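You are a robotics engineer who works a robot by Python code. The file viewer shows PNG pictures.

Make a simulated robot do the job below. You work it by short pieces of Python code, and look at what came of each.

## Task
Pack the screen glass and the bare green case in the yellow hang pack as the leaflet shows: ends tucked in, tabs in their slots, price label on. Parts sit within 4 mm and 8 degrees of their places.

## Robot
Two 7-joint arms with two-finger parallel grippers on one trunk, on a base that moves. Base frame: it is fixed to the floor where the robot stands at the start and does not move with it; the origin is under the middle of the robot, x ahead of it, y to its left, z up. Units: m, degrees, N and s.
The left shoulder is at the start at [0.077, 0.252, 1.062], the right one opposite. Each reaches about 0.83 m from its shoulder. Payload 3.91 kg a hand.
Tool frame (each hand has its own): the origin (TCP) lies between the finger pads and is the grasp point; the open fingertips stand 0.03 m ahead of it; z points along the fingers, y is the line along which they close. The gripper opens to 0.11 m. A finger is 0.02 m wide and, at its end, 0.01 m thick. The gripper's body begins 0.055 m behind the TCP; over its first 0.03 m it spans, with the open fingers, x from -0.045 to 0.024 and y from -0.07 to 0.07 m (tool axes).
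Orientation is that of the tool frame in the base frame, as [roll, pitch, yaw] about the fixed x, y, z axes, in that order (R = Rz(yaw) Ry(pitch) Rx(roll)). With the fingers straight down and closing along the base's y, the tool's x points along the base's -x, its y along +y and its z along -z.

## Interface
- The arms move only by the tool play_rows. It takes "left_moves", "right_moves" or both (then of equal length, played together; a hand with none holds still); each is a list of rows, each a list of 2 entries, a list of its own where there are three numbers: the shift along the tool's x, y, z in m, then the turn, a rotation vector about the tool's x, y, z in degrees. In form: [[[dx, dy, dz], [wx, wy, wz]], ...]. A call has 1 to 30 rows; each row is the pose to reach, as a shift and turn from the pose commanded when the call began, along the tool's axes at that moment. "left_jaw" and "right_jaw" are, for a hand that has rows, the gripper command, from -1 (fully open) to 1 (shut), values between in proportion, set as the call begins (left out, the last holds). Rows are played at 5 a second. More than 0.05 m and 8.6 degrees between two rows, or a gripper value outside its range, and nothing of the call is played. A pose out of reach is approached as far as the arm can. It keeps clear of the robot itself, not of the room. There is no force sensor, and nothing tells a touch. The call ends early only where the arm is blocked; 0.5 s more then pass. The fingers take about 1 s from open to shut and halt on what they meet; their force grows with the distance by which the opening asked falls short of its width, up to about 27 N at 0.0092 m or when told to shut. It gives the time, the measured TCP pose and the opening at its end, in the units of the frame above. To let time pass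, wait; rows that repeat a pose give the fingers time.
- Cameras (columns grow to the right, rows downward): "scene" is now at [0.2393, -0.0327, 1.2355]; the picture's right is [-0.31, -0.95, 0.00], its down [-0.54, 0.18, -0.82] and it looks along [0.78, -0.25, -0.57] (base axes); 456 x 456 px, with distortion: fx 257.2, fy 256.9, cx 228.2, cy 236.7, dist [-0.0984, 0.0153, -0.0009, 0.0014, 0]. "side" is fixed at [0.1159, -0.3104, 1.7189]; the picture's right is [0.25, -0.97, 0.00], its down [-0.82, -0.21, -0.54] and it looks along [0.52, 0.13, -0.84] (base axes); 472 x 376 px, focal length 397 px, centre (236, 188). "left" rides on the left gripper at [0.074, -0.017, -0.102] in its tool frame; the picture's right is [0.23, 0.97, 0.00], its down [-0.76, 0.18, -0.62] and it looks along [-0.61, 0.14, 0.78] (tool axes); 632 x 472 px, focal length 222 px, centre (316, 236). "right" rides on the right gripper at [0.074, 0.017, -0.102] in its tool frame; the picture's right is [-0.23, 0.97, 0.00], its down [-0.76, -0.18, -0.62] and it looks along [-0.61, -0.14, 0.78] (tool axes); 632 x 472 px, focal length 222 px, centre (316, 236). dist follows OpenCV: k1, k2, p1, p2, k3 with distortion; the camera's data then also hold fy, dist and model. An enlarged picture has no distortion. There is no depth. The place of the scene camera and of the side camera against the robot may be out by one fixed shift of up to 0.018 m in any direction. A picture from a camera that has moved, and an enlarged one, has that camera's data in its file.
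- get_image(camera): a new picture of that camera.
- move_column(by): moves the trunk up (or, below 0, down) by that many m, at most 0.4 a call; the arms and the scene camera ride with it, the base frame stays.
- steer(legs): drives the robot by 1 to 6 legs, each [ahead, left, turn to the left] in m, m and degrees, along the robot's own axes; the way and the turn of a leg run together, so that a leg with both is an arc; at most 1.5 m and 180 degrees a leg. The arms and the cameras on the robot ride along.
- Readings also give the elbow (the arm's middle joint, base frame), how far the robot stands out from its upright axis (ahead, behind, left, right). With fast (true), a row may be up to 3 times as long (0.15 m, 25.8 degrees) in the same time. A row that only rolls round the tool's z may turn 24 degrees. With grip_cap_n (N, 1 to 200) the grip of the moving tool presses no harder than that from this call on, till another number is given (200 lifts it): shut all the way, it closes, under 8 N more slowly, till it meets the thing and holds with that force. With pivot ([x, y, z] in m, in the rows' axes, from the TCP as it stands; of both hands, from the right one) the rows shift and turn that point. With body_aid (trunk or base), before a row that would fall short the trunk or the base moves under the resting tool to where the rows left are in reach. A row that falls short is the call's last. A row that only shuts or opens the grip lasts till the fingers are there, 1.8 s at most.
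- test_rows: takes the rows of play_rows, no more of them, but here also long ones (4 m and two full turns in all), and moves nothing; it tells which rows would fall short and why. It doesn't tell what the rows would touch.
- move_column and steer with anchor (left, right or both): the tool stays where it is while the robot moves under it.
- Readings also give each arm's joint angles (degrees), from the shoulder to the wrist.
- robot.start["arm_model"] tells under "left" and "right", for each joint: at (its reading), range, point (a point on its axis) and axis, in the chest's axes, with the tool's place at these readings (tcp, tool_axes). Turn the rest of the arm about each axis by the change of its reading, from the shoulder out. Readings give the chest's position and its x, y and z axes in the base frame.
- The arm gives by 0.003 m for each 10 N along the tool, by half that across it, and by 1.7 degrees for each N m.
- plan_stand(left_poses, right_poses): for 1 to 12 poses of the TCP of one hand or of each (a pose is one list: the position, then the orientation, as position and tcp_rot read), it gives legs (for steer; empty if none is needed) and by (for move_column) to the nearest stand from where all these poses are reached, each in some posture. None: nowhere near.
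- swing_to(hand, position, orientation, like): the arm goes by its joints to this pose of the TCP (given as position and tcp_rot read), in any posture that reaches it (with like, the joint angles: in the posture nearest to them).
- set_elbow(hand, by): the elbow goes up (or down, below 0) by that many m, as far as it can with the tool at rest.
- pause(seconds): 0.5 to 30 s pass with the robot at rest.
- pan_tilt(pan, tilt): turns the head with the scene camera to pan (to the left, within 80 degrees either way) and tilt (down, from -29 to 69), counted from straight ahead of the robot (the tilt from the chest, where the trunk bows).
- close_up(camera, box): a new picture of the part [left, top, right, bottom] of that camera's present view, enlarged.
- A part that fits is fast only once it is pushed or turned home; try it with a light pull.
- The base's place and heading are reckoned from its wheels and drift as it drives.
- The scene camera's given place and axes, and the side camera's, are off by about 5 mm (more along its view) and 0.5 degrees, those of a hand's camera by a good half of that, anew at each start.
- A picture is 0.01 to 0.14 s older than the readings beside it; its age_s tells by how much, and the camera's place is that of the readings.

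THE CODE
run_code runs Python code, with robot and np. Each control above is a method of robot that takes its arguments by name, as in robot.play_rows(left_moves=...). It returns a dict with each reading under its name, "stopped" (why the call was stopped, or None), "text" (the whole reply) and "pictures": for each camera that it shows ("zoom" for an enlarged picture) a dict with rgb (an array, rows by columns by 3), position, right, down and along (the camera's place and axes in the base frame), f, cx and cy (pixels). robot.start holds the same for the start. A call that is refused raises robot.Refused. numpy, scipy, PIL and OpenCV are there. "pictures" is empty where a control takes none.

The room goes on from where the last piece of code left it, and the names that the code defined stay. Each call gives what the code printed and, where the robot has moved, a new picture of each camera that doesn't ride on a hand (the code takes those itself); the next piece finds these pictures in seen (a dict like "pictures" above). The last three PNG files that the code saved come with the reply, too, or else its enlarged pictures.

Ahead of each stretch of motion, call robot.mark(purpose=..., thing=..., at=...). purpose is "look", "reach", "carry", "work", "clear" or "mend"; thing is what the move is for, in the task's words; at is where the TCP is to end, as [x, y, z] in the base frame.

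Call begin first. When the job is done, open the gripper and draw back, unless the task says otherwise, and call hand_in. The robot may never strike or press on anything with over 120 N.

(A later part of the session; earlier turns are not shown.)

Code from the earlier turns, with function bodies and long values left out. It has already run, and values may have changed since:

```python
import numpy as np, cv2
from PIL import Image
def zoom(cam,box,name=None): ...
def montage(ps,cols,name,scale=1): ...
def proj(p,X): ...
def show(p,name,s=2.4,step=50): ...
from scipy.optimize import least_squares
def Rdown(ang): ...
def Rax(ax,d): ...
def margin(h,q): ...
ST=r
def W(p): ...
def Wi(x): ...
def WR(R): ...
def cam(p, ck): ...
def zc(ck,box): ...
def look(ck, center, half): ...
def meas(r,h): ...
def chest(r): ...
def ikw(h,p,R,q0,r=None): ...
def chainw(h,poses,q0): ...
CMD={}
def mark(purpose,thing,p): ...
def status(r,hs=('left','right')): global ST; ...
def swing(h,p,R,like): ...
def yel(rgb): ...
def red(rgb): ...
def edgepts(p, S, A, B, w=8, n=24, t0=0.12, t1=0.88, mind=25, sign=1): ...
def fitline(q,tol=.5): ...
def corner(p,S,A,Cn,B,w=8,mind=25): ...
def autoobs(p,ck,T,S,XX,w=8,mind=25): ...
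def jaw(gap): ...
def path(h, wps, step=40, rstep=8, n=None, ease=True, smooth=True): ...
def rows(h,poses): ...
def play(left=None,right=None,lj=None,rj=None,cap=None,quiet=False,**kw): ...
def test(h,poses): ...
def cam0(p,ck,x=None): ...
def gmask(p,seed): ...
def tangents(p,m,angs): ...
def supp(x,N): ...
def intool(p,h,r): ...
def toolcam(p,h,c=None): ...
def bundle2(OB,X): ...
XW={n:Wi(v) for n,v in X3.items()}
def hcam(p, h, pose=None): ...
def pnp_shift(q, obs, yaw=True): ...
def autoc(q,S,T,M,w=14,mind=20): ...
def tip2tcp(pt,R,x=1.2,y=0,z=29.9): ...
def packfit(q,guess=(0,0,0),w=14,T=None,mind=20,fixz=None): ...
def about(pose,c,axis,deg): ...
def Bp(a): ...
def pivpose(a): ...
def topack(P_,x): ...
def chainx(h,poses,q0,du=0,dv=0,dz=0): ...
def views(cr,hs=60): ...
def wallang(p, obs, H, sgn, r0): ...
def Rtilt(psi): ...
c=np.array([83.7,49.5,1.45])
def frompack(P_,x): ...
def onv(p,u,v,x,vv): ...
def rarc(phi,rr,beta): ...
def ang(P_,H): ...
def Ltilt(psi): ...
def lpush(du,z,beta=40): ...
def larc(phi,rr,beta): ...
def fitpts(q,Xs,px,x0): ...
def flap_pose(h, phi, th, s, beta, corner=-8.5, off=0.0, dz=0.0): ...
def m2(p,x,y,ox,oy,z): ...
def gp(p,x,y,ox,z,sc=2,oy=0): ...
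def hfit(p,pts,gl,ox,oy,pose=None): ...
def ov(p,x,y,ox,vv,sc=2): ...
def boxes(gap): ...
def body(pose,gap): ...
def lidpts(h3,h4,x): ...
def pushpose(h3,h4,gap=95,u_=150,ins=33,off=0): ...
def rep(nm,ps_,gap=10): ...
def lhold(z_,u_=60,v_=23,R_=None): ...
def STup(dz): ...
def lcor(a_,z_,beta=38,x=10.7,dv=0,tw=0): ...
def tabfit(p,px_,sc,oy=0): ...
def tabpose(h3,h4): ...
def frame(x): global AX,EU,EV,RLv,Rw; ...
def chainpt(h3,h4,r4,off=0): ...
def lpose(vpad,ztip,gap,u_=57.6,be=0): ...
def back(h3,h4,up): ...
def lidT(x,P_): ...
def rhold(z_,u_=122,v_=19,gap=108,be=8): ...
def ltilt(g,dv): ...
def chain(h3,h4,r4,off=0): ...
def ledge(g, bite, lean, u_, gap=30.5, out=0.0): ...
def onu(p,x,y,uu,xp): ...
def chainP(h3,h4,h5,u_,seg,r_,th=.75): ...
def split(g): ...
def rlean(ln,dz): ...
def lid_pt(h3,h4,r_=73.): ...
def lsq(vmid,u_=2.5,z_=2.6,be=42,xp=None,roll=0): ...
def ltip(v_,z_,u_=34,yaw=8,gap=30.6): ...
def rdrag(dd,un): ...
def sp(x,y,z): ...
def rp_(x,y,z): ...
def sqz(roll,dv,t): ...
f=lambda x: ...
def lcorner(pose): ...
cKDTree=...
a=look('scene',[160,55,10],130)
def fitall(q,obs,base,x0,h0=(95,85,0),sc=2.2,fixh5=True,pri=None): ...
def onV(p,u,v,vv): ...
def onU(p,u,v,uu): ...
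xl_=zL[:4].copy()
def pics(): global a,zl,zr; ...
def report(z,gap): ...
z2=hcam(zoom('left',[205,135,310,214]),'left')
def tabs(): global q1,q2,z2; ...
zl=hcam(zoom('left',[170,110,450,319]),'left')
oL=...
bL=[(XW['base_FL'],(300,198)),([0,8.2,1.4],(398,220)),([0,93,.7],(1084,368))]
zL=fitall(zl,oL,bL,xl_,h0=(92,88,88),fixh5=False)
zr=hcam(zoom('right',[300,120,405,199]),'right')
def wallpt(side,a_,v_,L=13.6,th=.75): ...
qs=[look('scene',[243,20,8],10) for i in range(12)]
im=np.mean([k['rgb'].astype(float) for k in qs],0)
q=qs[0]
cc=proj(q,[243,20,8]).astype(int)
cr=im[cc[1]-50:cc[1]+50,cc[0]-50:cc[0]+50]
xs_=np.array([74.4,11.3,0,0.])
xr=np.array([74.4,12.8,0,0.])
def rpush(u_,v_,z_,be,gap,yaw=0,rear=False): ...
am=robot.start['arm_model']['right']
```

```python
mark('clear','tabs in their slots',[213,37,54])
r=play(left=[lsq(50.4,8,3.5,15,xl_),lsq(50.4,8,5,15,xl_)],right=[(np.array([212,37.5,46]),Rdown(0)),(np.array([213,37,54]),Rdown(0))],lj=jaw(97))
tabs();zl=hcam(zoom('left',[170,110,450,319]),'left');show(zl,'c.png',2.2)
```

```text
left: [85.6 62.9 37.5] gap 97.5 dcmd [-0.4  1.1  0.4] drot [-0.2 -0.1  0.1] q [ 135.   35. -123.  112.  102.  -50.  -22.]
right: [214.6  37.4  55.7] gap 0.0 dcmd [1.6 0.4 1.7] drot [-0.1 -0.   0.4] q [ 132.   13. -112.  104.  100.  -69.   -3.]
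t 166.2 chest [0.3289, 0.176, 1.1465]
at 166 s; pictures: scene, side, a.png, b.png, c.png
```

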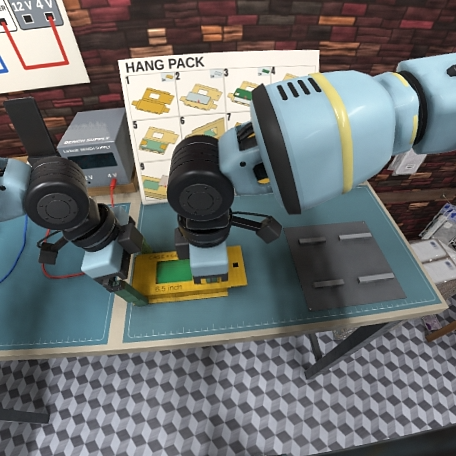

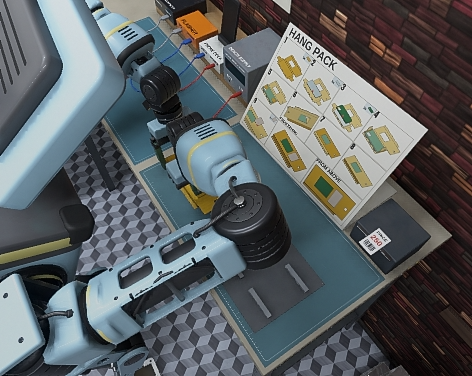

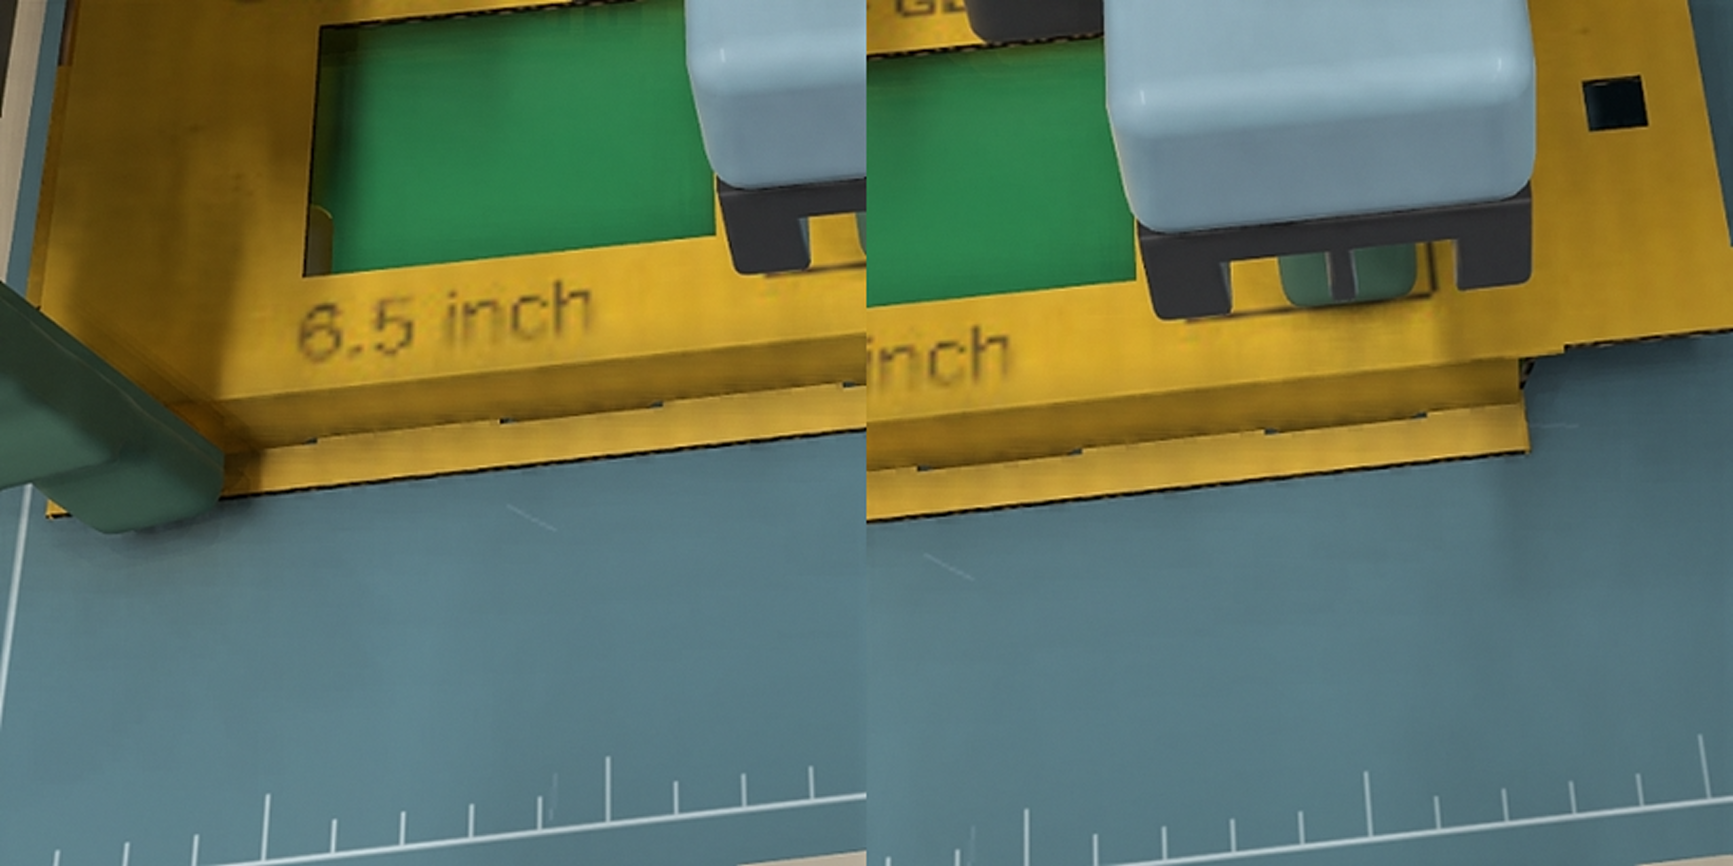

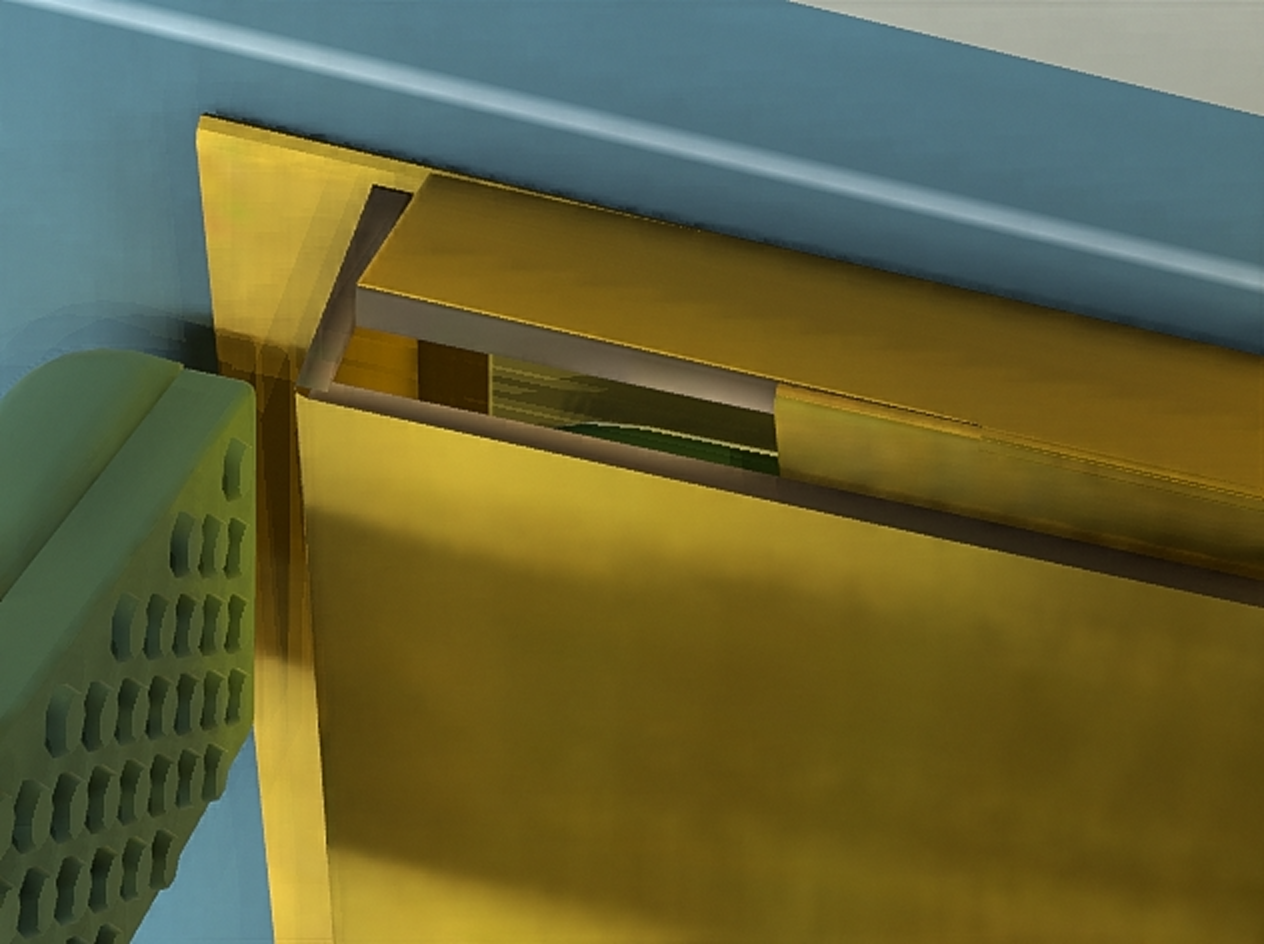

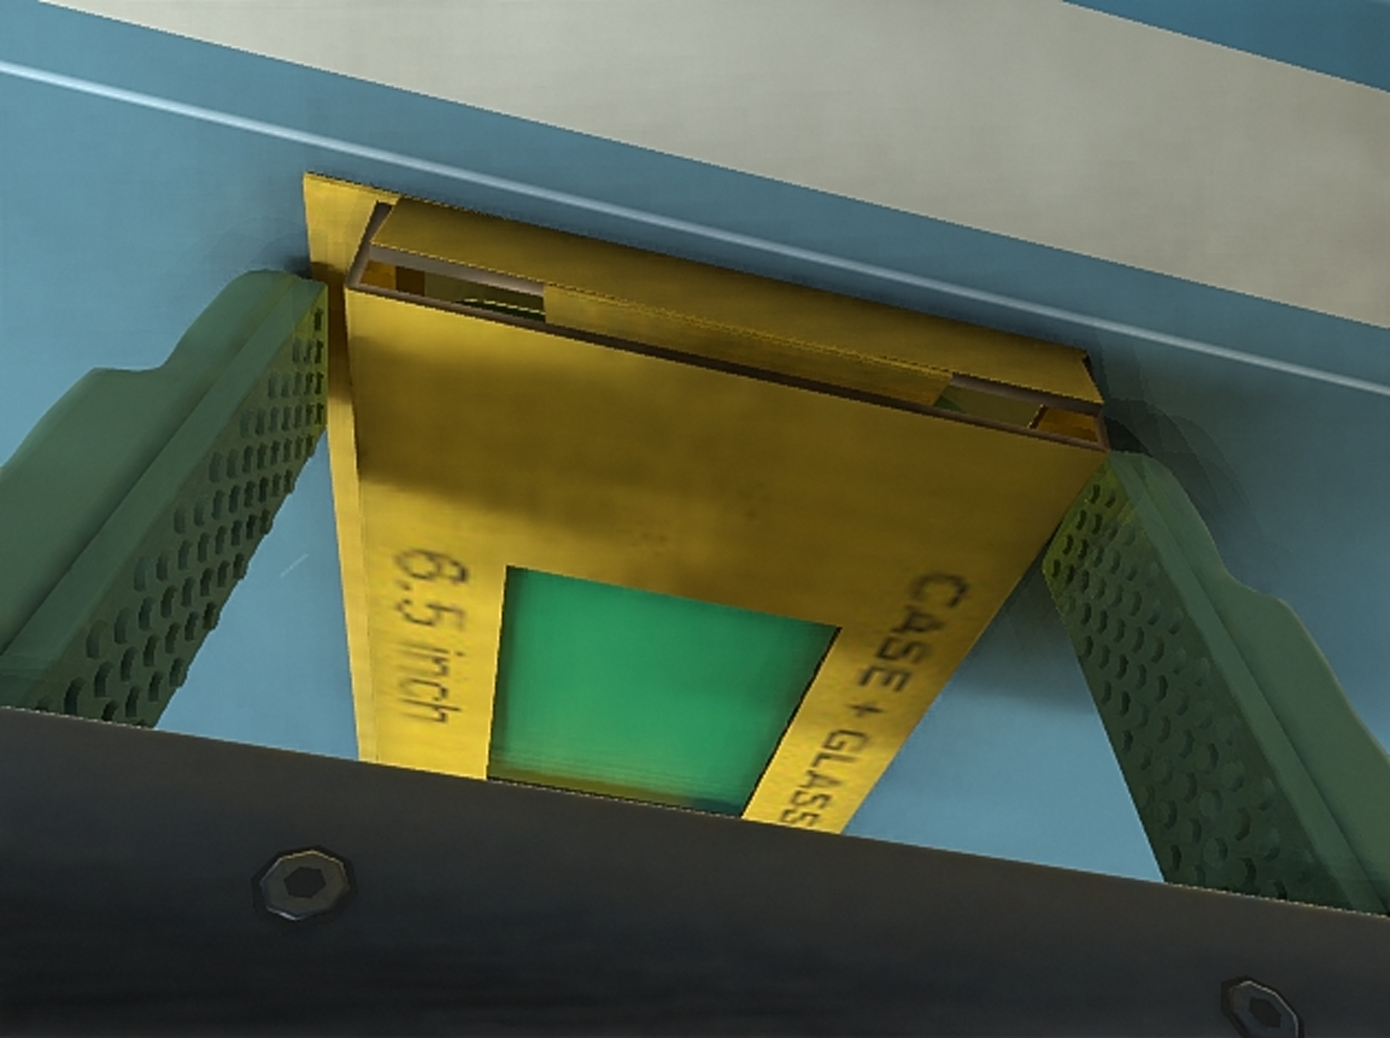

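```python
xl_=np.array([74.0,12.0,0,0.]);xr=np.array([74.4,12.8,0,0.])
def lpush(u_,v_,z_,be=15,gap=97):
    R_=Rax([0,0,1],xl_[3])@Rax([0,1,0],-be)@Rdown(180)
    return (frompack([u_,v_,z_],xl_)-R_@[-8.5,-gap/2,30.3],R_)
print(topack(CMD['left'][0]+CMD['left'][1]@[-8.5,-48.5,30.3],xl_))
RW=[rpush(u_,v_,z_,be,48,yw) for u_,v_,z_,be,yw in ((140,0,28,8,0),(156,-1,27,20,1),(171,-2,20,32,2.5),(177,0,11.5,42,4),(176,7,8.7,45,4),(175,11,8.5,45,4))]
RP=path('right',RW,step=14,rstep=7.5)
LP=path('left',[lpush(10,1.8,10.5),lpush(-7,2,10.5),lpush(-10,8,10.5),lpush(-7.5,15,10.5)],step=14,n=len(RP))
print(len(RP),len(LP))
for pl_,pr_ in zip(LP,RP):
    B=topack(body(pr_,48),xr);m=(B[:,0]>0)&(B[:,0]<203)&(B[:,1]>5)&(B[:,1]<94)
    print(topack(pl_[0]+pl_[1]@[-8.5,-48.5,30.3],xl_),topack(pr_[0]+pr_[1]@[-8.5,24,30.3],xr),'minz',B[:,2].min().round(1),'over lid',B[m,2].min().round(1) if m.any() else None,cKDTree(body(pl_,97)).query(body(pr_,48))[0].min().round(0))
r=robot.test_rows(left_moves=rows('left',LP),right_moves=rows('right',RP));print(r['text'])
```

```text
[28.   1.3 10. ]
8 8
[23.9  1.4 10.1] [134.9   0.1  26.6] minz 26.2 over lid 30.2 63.0
[16.6  1.7 10.4] [144.1  -0.2  28. ] minz 26.3 over lid 37.5 80.0
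[ 9.2  1.8 10.5] [153.7  -0.9  27.3] minz 24.5 over lid 42.6 98.0
[ 0.9  1.9 10.5] [163.3  -1.7  24.6] minz 20.6 over lid 45.4 117.0
[-6.1  2.  10.5] [171.4  -2.   19.7] minz 14.6 over lid 45.7 134.0
[-9.9  7.3 10.5] [176.5  -1.2  13.7] minz 7.6 over lid 44.5 148.0
[-9.  12.5 10.5] [176.1   6.3   8.8] minz 1.9 over lid 7.6 150.0
[-7.5 15.  10.5] [175.   11.    8.5] minz 1.6 over lid 1.6 147.0
every row is in reach
at 166 s; pictures: scene, side
```

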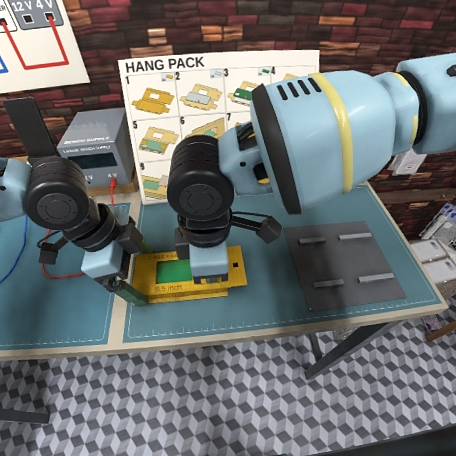

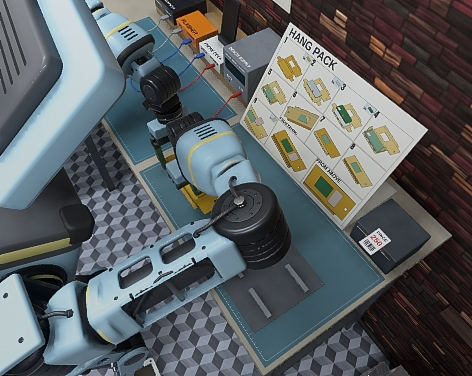

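```python
RW=[rpush(u_,v_,z_,be,48,yw) for u_,v_,z_,be,yw in ((140,0,28,8,0),(156,-2,28,21,1),(171,-4,21,34,2.5),(177,-3,13,43,4),(176.5,4,9.7,45,4),(175,10,9,45,4))]
RP=path('right',RW,step=10,rstep=6.5)
LP=path('left',[lpush(10,1.8,10.5),lpush(-7,2,10.5),lpush(-10,8,10.5),lpush(-7.5,15,10.5)],step=14,n=len(RP))
print(len(RP))
mark('reach','ends tucked in',RP[-1][0])
r=play(left=LP,right=RP,rj=jaw(48))
def pics2():
    global a,zl,zr
    a=look('scene',[160,35,10],115);zl=hcam(zoom('left',[170,130,450,339]),'left');zr=hcam(zoom('right',[270,140,480,297]),'right')
    show(a,'a.png',2.6);show(zl,'b.png',2.2);show(zr,'c.png',2.2)
pics2()
```

```text
10
left: [49.6 76.3 37.5] gap 97.5 dcmd [-0.9  0.8 -0.1] drot [-0.2 -0.1  0.1] q [ 135.   40. -123.  111.  104.  -52.  -29.]
right: [260.1  18.9  47.1] gap 48.6 dcmd [ 1.9  0.  -0.3] drot [ 0.1 -0.1  0. ] q [ 137.    9. -128.  135.   41.  -80.   45.]
t 168.7 chest [0.328, 0.1748, 1.1444]
at 169 s; pictures: scene, side, a.png, b.png, c.png
```

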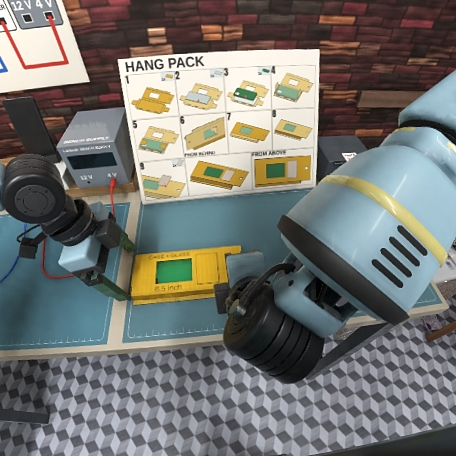

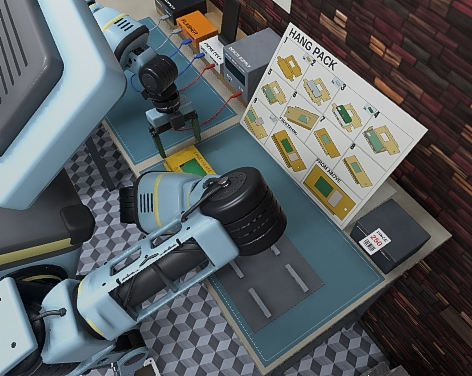

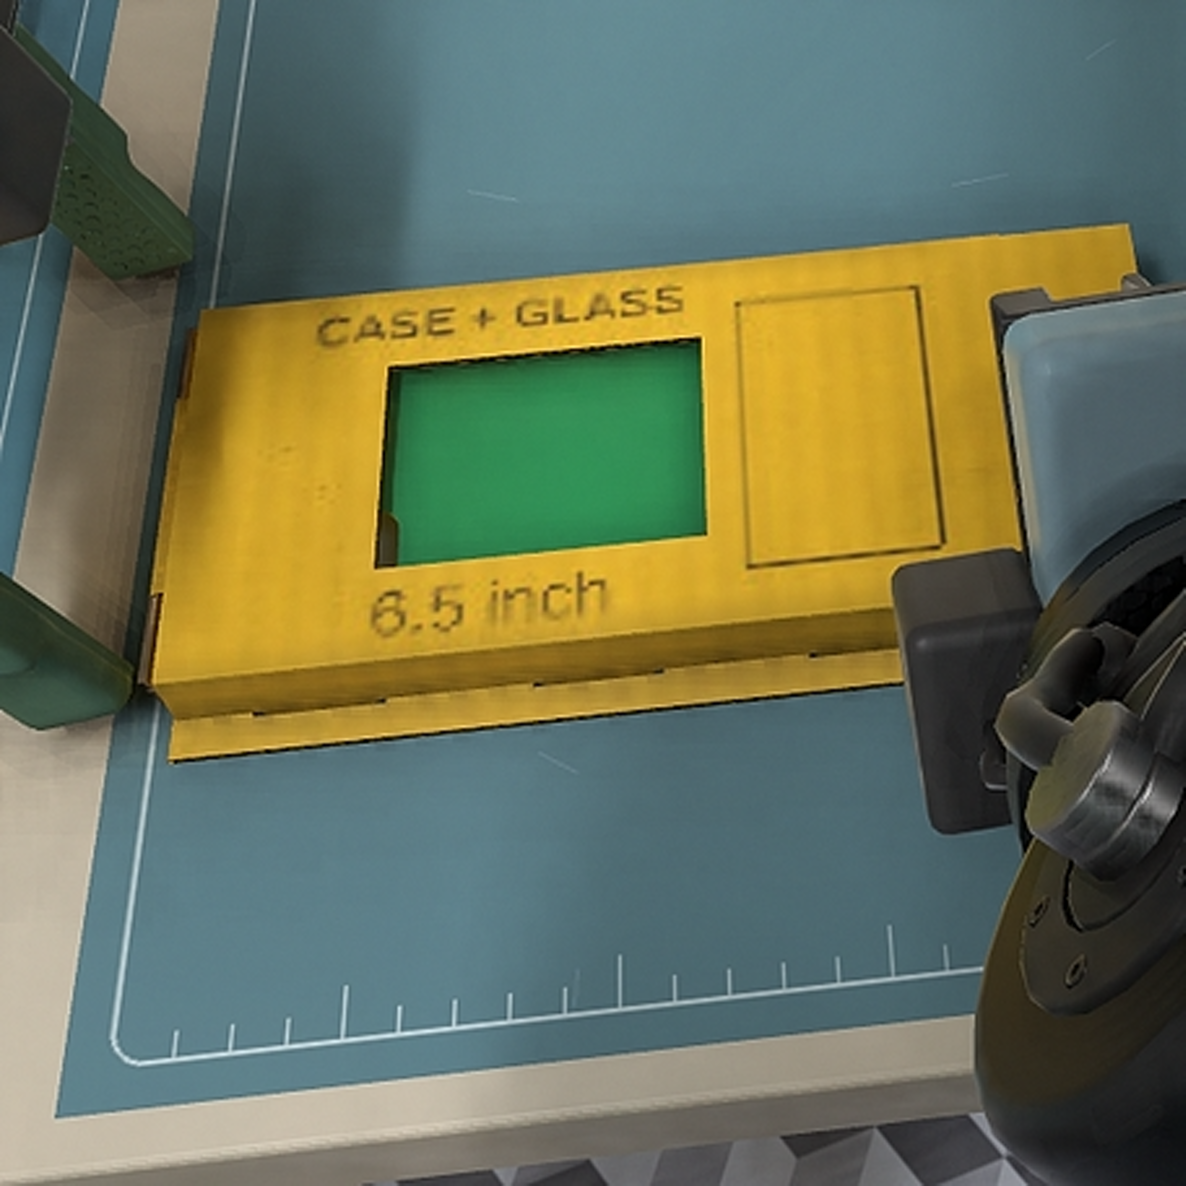

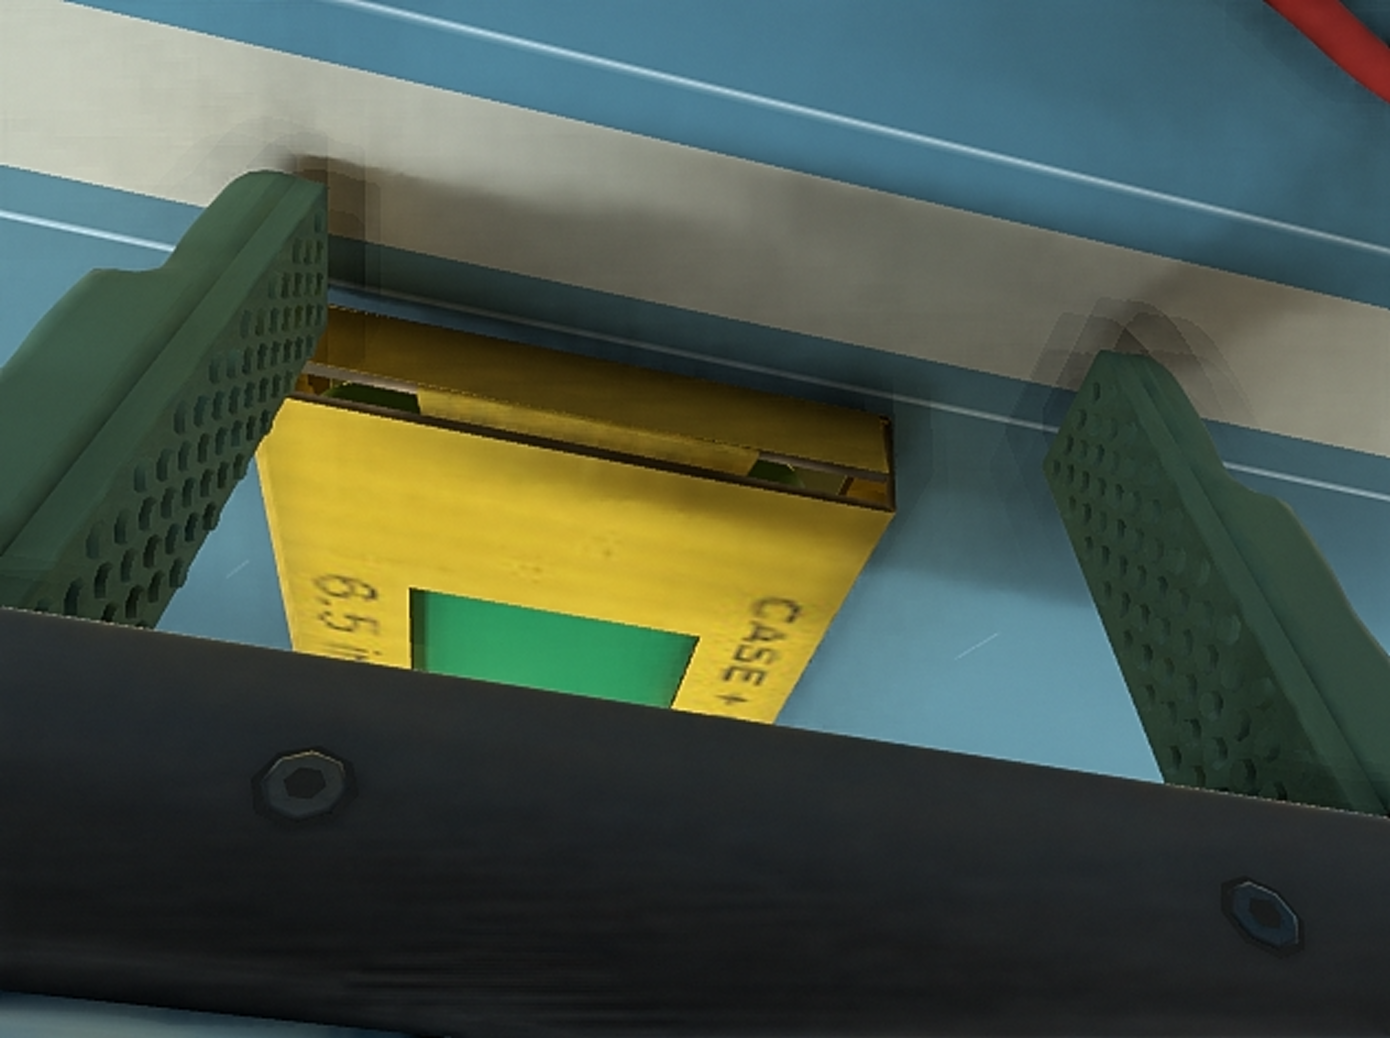

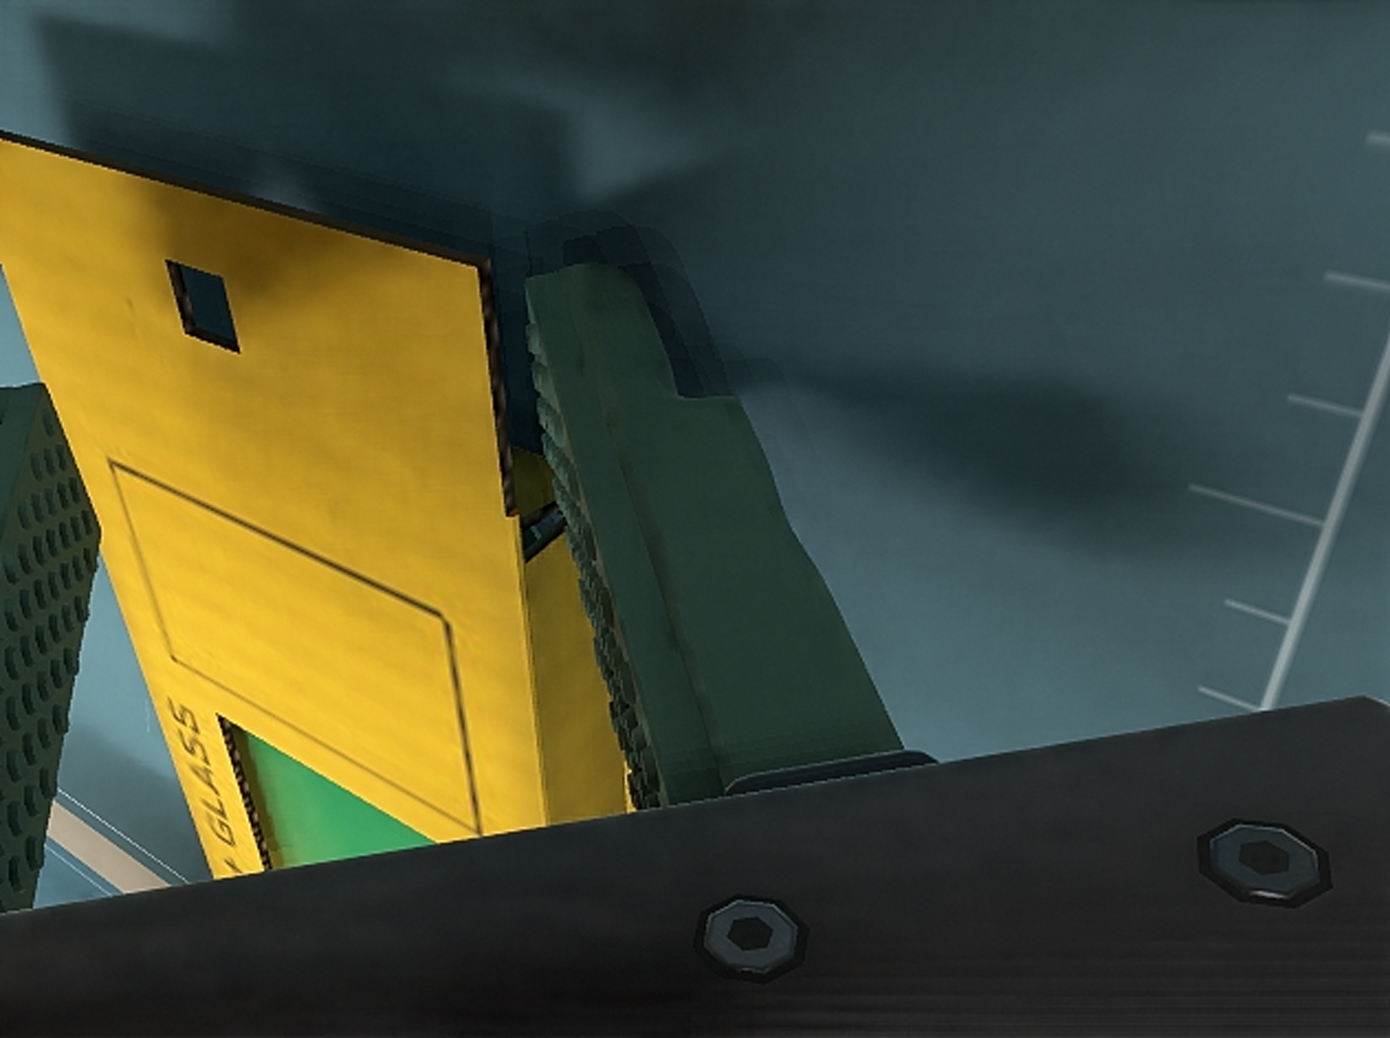

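```python
H=(90.5,89.5,90)
def fit4(q,obs,base,x0,sc=2.2):
    f=lambda x:np.concatenate([proj(q,frompack(chainP(*H,u_,sg,r_,-.75),x))-np.array(px)/sc for (u_,sg,r_),px in obs]+[proj(q,frompack(X,x))-np.array(px)/sc for X,px in base])
    s=least_squares(f,x0);print(np.round(s.x,2),'res',np.round(np.abs(s.fun).max(),1));return s.x
xr=fit4(zr,[((202.3,1,85.6),(478,267)),((153.95,1,11),(109,459)),((153.95,1,74.4),(445,614)),((115.5,1,11),(174,660)),((115.5,1,74.4),(480,832)),((107.4,1,18.4),(216,712))],[],xr)
xl_=fit4(zl,[((.5,1,0),(895,513)),((41.7,1,66.3),(410,588)),((41.7,1,18.4),(700,637))],[([0,93,.7],(890,420))],xl_)
xs_=fit4(a,[((.5,1,0),(201,309)),((202.3,1,.3),(1128,224)),((41.7,1,66.3),(375,568)),((41.7,1,18.4),(388,367)),((107.4,1,18.4),(701,338)),((107.4,1,66.3),(707,534))],[(XW['base_FL'],(169,760))],xs_,2.6)
for x_ in (-8.5,10.7):
    X=CMD['right'][0]+CMD['right'][1]@[x_,24.5,30.3];print('R',topack(X,xr),proj(zr,X)*2.2)
    X=CMD['left'][0]+CMD['left'][1]@[x_,-49,30.3];print('L',topack(X,xl_),proj(zl,X)*2.2,proj(a,X)*2.6)
```

```text
[72.62 13.36 -0.39  0.26] res 1.6
[72.73 11.02 -0.13 -0.74] res 0.8
[72.94 11.26 -0.57  0.18] res 1.1
R [176.6   8.7   9. ] [546.5142 442.2172]
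L [-5.8 14.3 10.6] [328.0496 327.4135] [130.5194 659.2521]
R [195.8   9.9   9. ] [521.8166 277.743 ]
L [-24.3  14.1   5.7] [329.0067 185.5001] [ 42.6399 679.9072]
at 169 s; pictures: none, as the robot has not moved
```

```python
def shiftc(h,x,cur,tgt):
    return (CMD[h][0]+frompack(tgt,x)-frompack(cur,x),CMD[h][1])
RP=[shiftc('right',xr,[176.6,8.7,9],t) for t in ([174,12.2,9],[170.4,12.3,9],[167,12.3,9],[164.3,12.3,9])]
LP=[shiftc('left',xl_,[-5.8,14.3,10.6],t) for t in ([-4.5,14.3,10.6],[-2.6,14.3,10.6],[.8,14.3,10.6],[3.6,14.3,10.6])]
mark('work','ends tucked in',RP[-1][0])
r=play(left=LP,right=RP)
pics2()
```

```text
left: [55.2 75.7 37.1] gap 97.5 dcmd [-4.6  0.4 -0.5] drot [-0.3  0.4 -0.5] q [ 135.   39. -123.  111.  104.  -52.  -28.]
right: [249.2  21.4  48.6] gap 48.1 dcmd [ 3.3 -1.1  1.2] drot [ 0.1 -0.8 -0.2] q [ 137.    8. -126.  133.   43.  -80.   44.]
t 169.9 chest [0.3279, 0.1749, 1.1444]
at 170 s; pictures: scene, side, a.png, b.png, c.png
```

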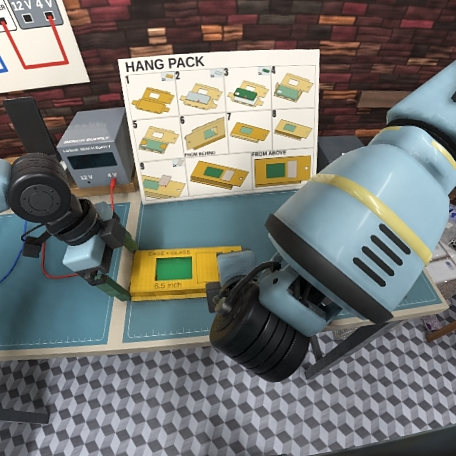

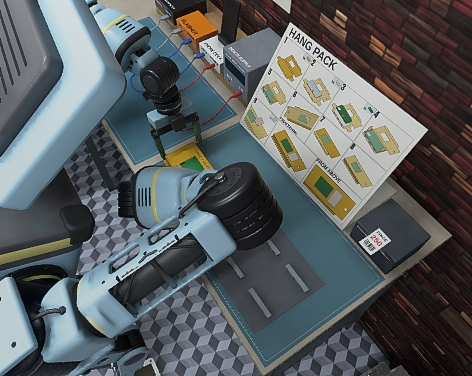

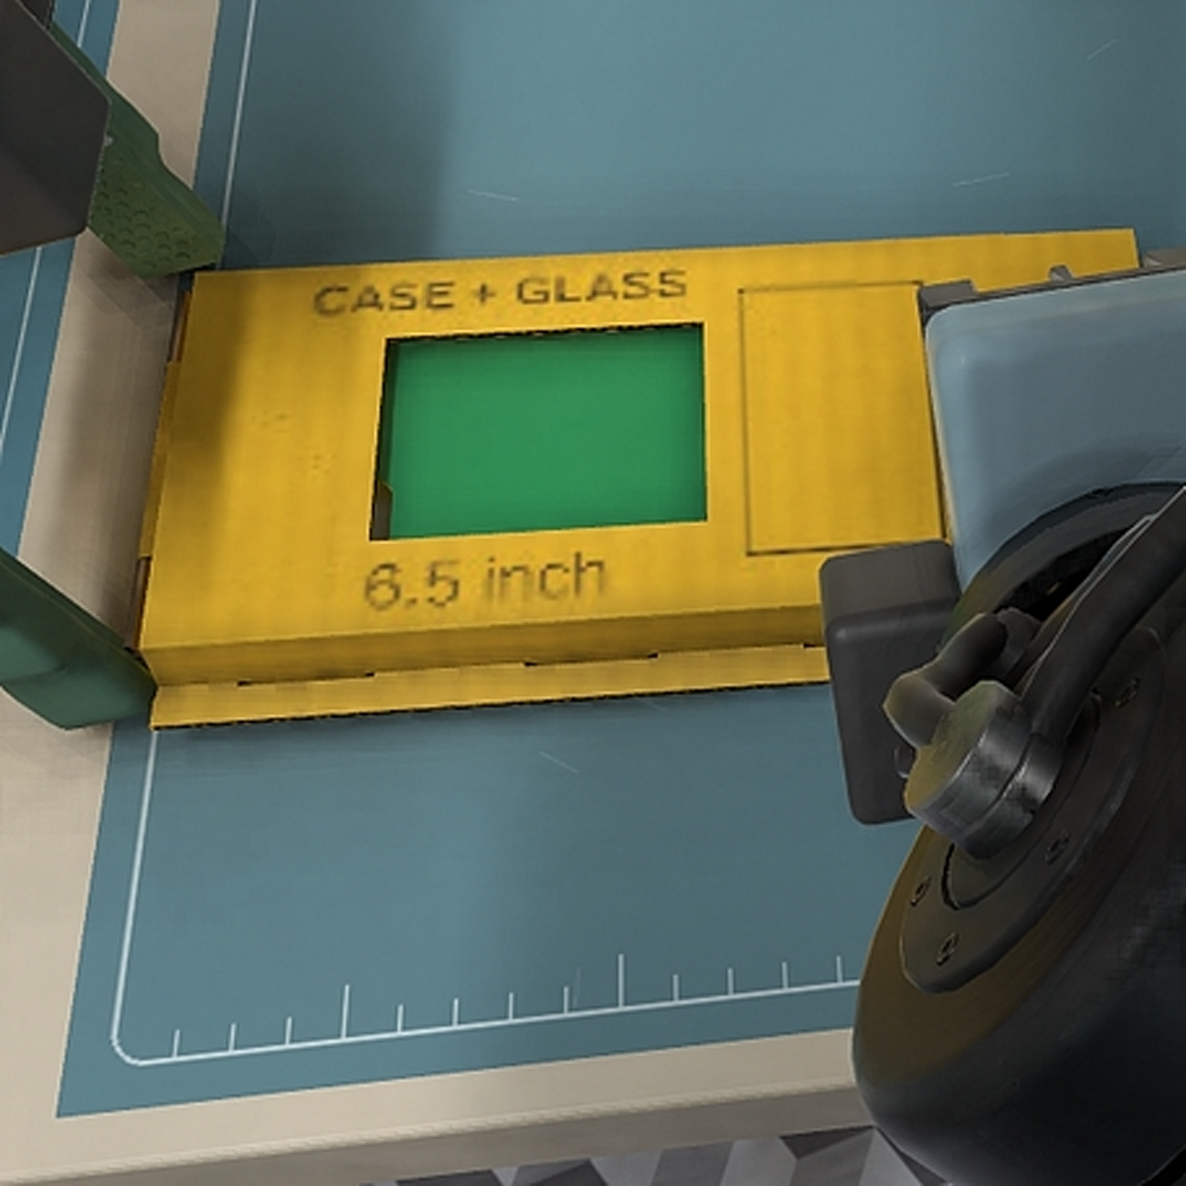

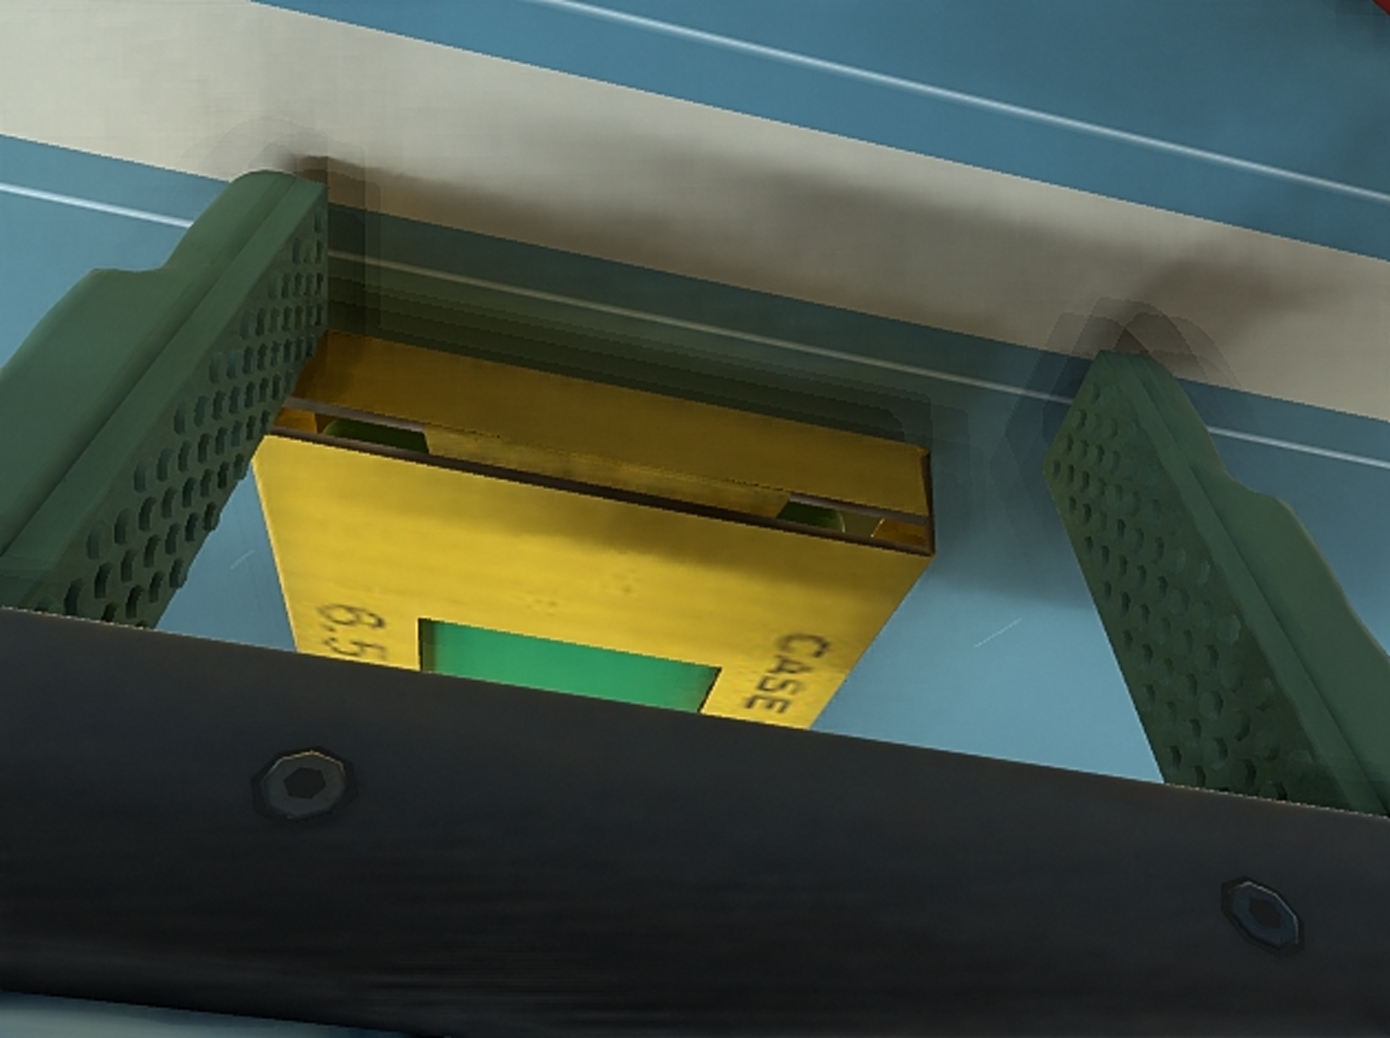

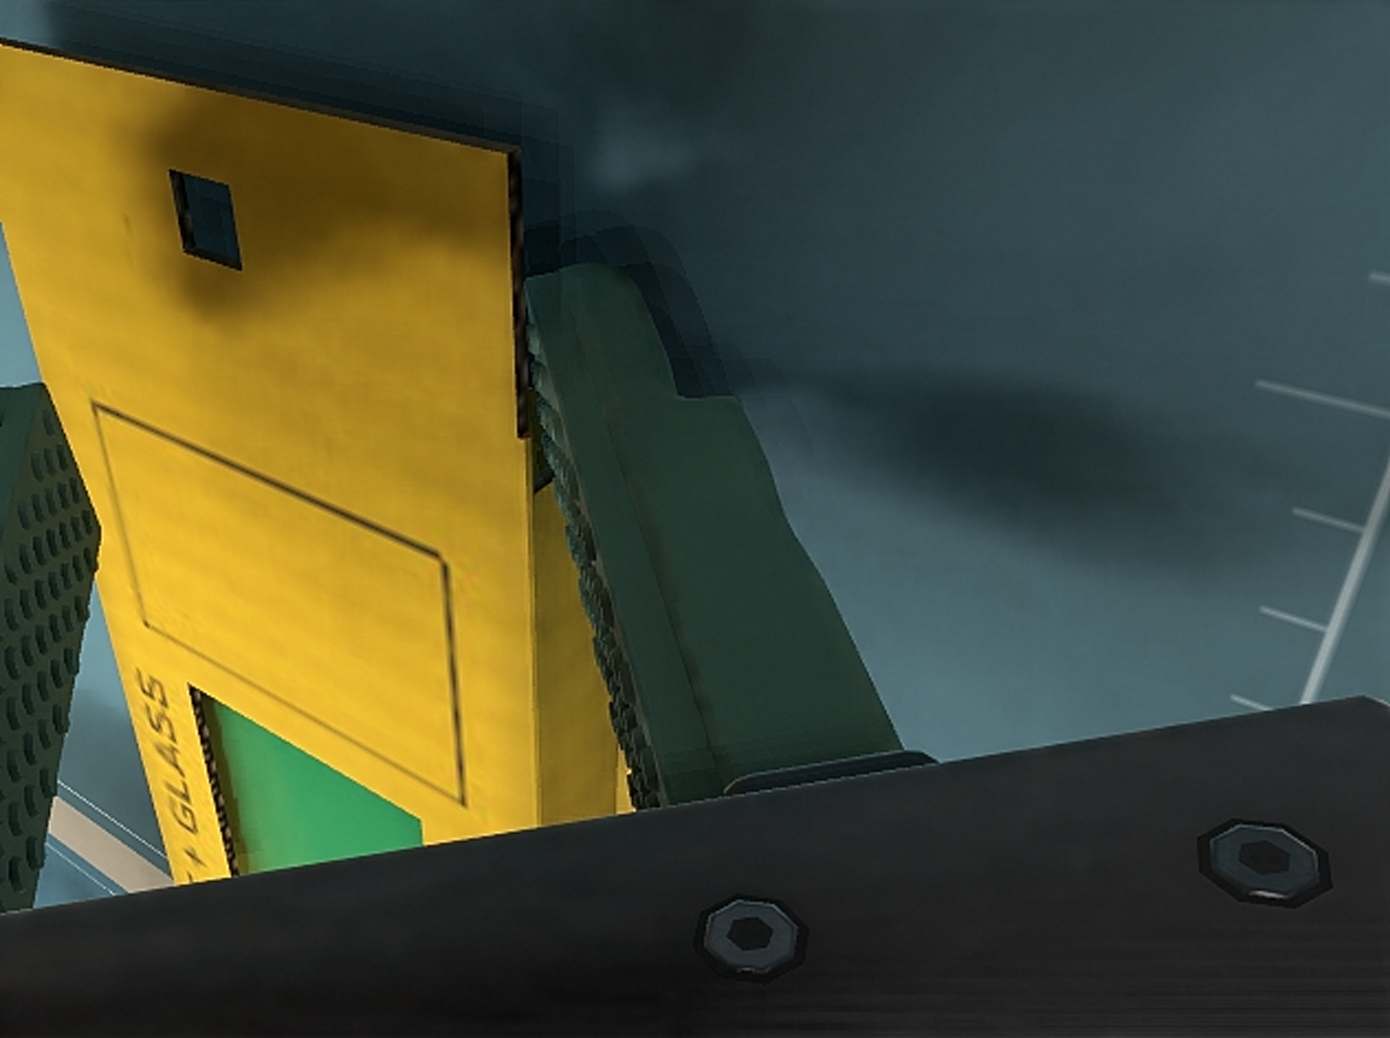

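```python
def fp6(X,x): return (np.array(X,float)-c)@(Rax([0,0,1],x[3])@Rax([0,1,0],x[4])@Rax([1,0,0],x[5])).T+c+x[:3]
def tp6(X,x): return ((np.array(X,float)-c-x[:3])@(Rax([0,0,1],x[3])@Rax([0,1,0],x[4])@Rax([1,0,0],x[5]))+c).round(1)
def fit6(q,obs,base,x0,sc=2.2,w=0):
    f=lambda x:np.concatenate([proj(q,fp6(chainP(*H,u_,sg,r_,-.75),x))-np.array(px)/sc for (u_,sg,r_),px in obs]+[proj(q,fp6(X,x))-np.array(px)/sc for X,px in base]+[[w*(x[4]-x0[4]),w*(x[5]-x0[5])]])
    s=least_squares(f,x0);print(np.round(s.x,2),'res',np.round(np.abs(s.fun).max(),1));return s.x
y_s=fit6(a,[((.5,1,0),(192,272)),((202.3,1,.3),(1134,228)),((41.7,1,66.3),(370,541)),((41.7,1,18.4),(385,338)),((107.4,1,18.4),(704,323)),((107.4,1,66.3),(707,520)),((115.5,1,11),(740,291)),((115.5,1,74.4),(749,553))],[(XW['base_FL'],(151,726))],[73,11,4,0,3,0],2.6)
y_r=fit6(zr,[((202.3,1,85.6),(508,153)),((153.95,1,11),(93,401)),((153.95,1,74.4),(443,555)),((115.5,1,11),(146,626)),((115.5,1,74.4),(464,805)),((107.4,1,18.4),(187,684)),((107.4,1,66.3),(421,820))],[],y_s)
y_l=fit6(zl,[((.5,1,0),(935,556)),((41.7,1,66.3),(418,618)),((41.7,1,18.4),(722,668))],[([0,93,.7],(929,449))],y_s,w=2)
for y in (y_s,y_r,y_l): print([fp6(X,y)[2].round(1) for X in ([0,-2.3,0],[0,93,0],[167,-2.3,0],[167,93,0])])
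print('R',tp6(CMD['right'][0]+CMD['right'][1]@[-8.5,24.5,30.3],y_r),'L',tp6(CMD['left'][0]+CMD['left'][1]@[-8.5,-49,30.3],y_l))
z2=hcam(zoom('right',[320,190,425,269]),'right');im=np.clip(255*(z2['rgb']/255.)**.6,0,255).astype(np.uint8);montage([im],1,'a.png',2)
```

```text
[72.71 12.61  4.95 -0.42  3.62  0.46] res 1.4
[69.81 15.38  6.06 -0.16  4.51  0.02] res 1.9
[75.2  14.23  5.98 -0.37  3.26  0.06] res 1.1
[np.float64(9.8), np.float64(10.6), np.float64(-0.7), np.float64(0.0)]
[np.float64(12.6), np.float64(12.6), np.float64(-0.5), np.float64(-0.5)]
[np.float64(10.7), np.float64(10.8), np.float64(1.2), np.float64(1.3)]
R [167.1  10.8   9.2] L [ 0.9 11.6 -0.2]
at 170 s; pictures: a.png
```

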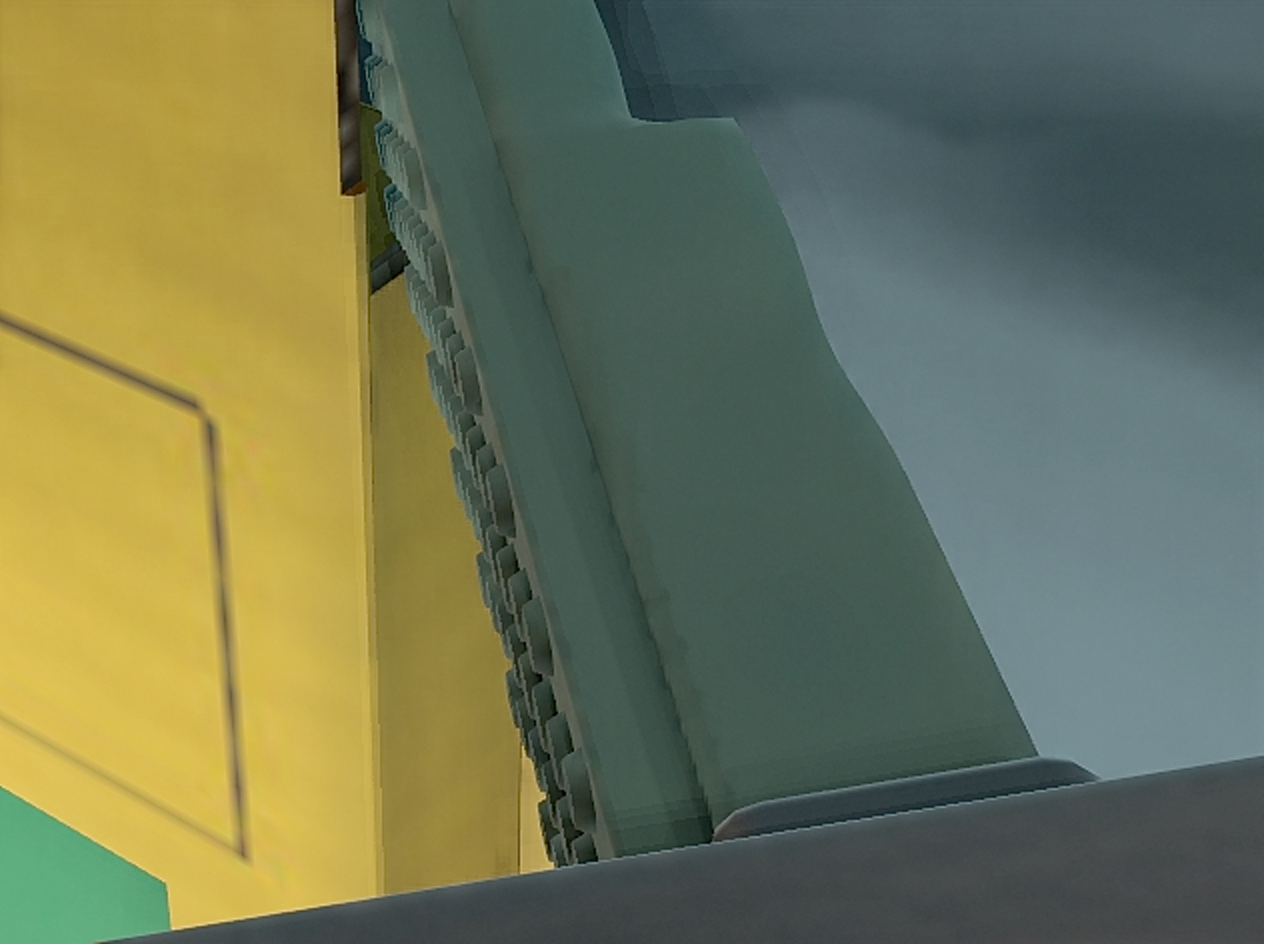

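```python
pc=CMD['left'][0]+CMD['left'][1]@[-8.5,-48.5,30.3];print(pc)
def lp2(du,z_,be):
    R_=Rax([0,1,0],-be)@Rdown(180);return (np.array([pc[0]+du,pc[1],z_])-R_@[-8.5,-48.5,30.3],R_)
LP=[lp2(du,z_,be) for du,z_,be in ((0,9,13),(0,6.5,9.5),(0,4.3,5.5),(0,2.8,1.5),(0,2.2,-1.3),(0,2.1,-2.5))]
test('left',LP);print(cKDTree(body(LP[-1],97)).query(body(CMD['right'],48))[0].min())
mark('mend','ends tucked in',LP[-1][0])
r=play(left=LP)
pics2()
```

```text
[75.8992 26.8779 10.5   ]
every row is in reach
97.74856140306457
left: [65.5 75.7 31. ] gap 97.5 dcmd [-3.2  0.4 -1.8] drot [-0.2  0.2 -0.6] q [ 136.   26. -126.  107.  100.  -62.  -18.]
right: [249.3  22.1  47.1] gap 48.1 dcmd [ 3.4 -0.4 -0.3] drot [ 0.1 -1.  -0.2] q [ 136.    7. -128.  132.   42.  -80.   45.]
t 171.4 chest [0.3271, 0.1767, 1.1516]
at 171 s; pictures: scene, side, a.png, b.png, c.png
```

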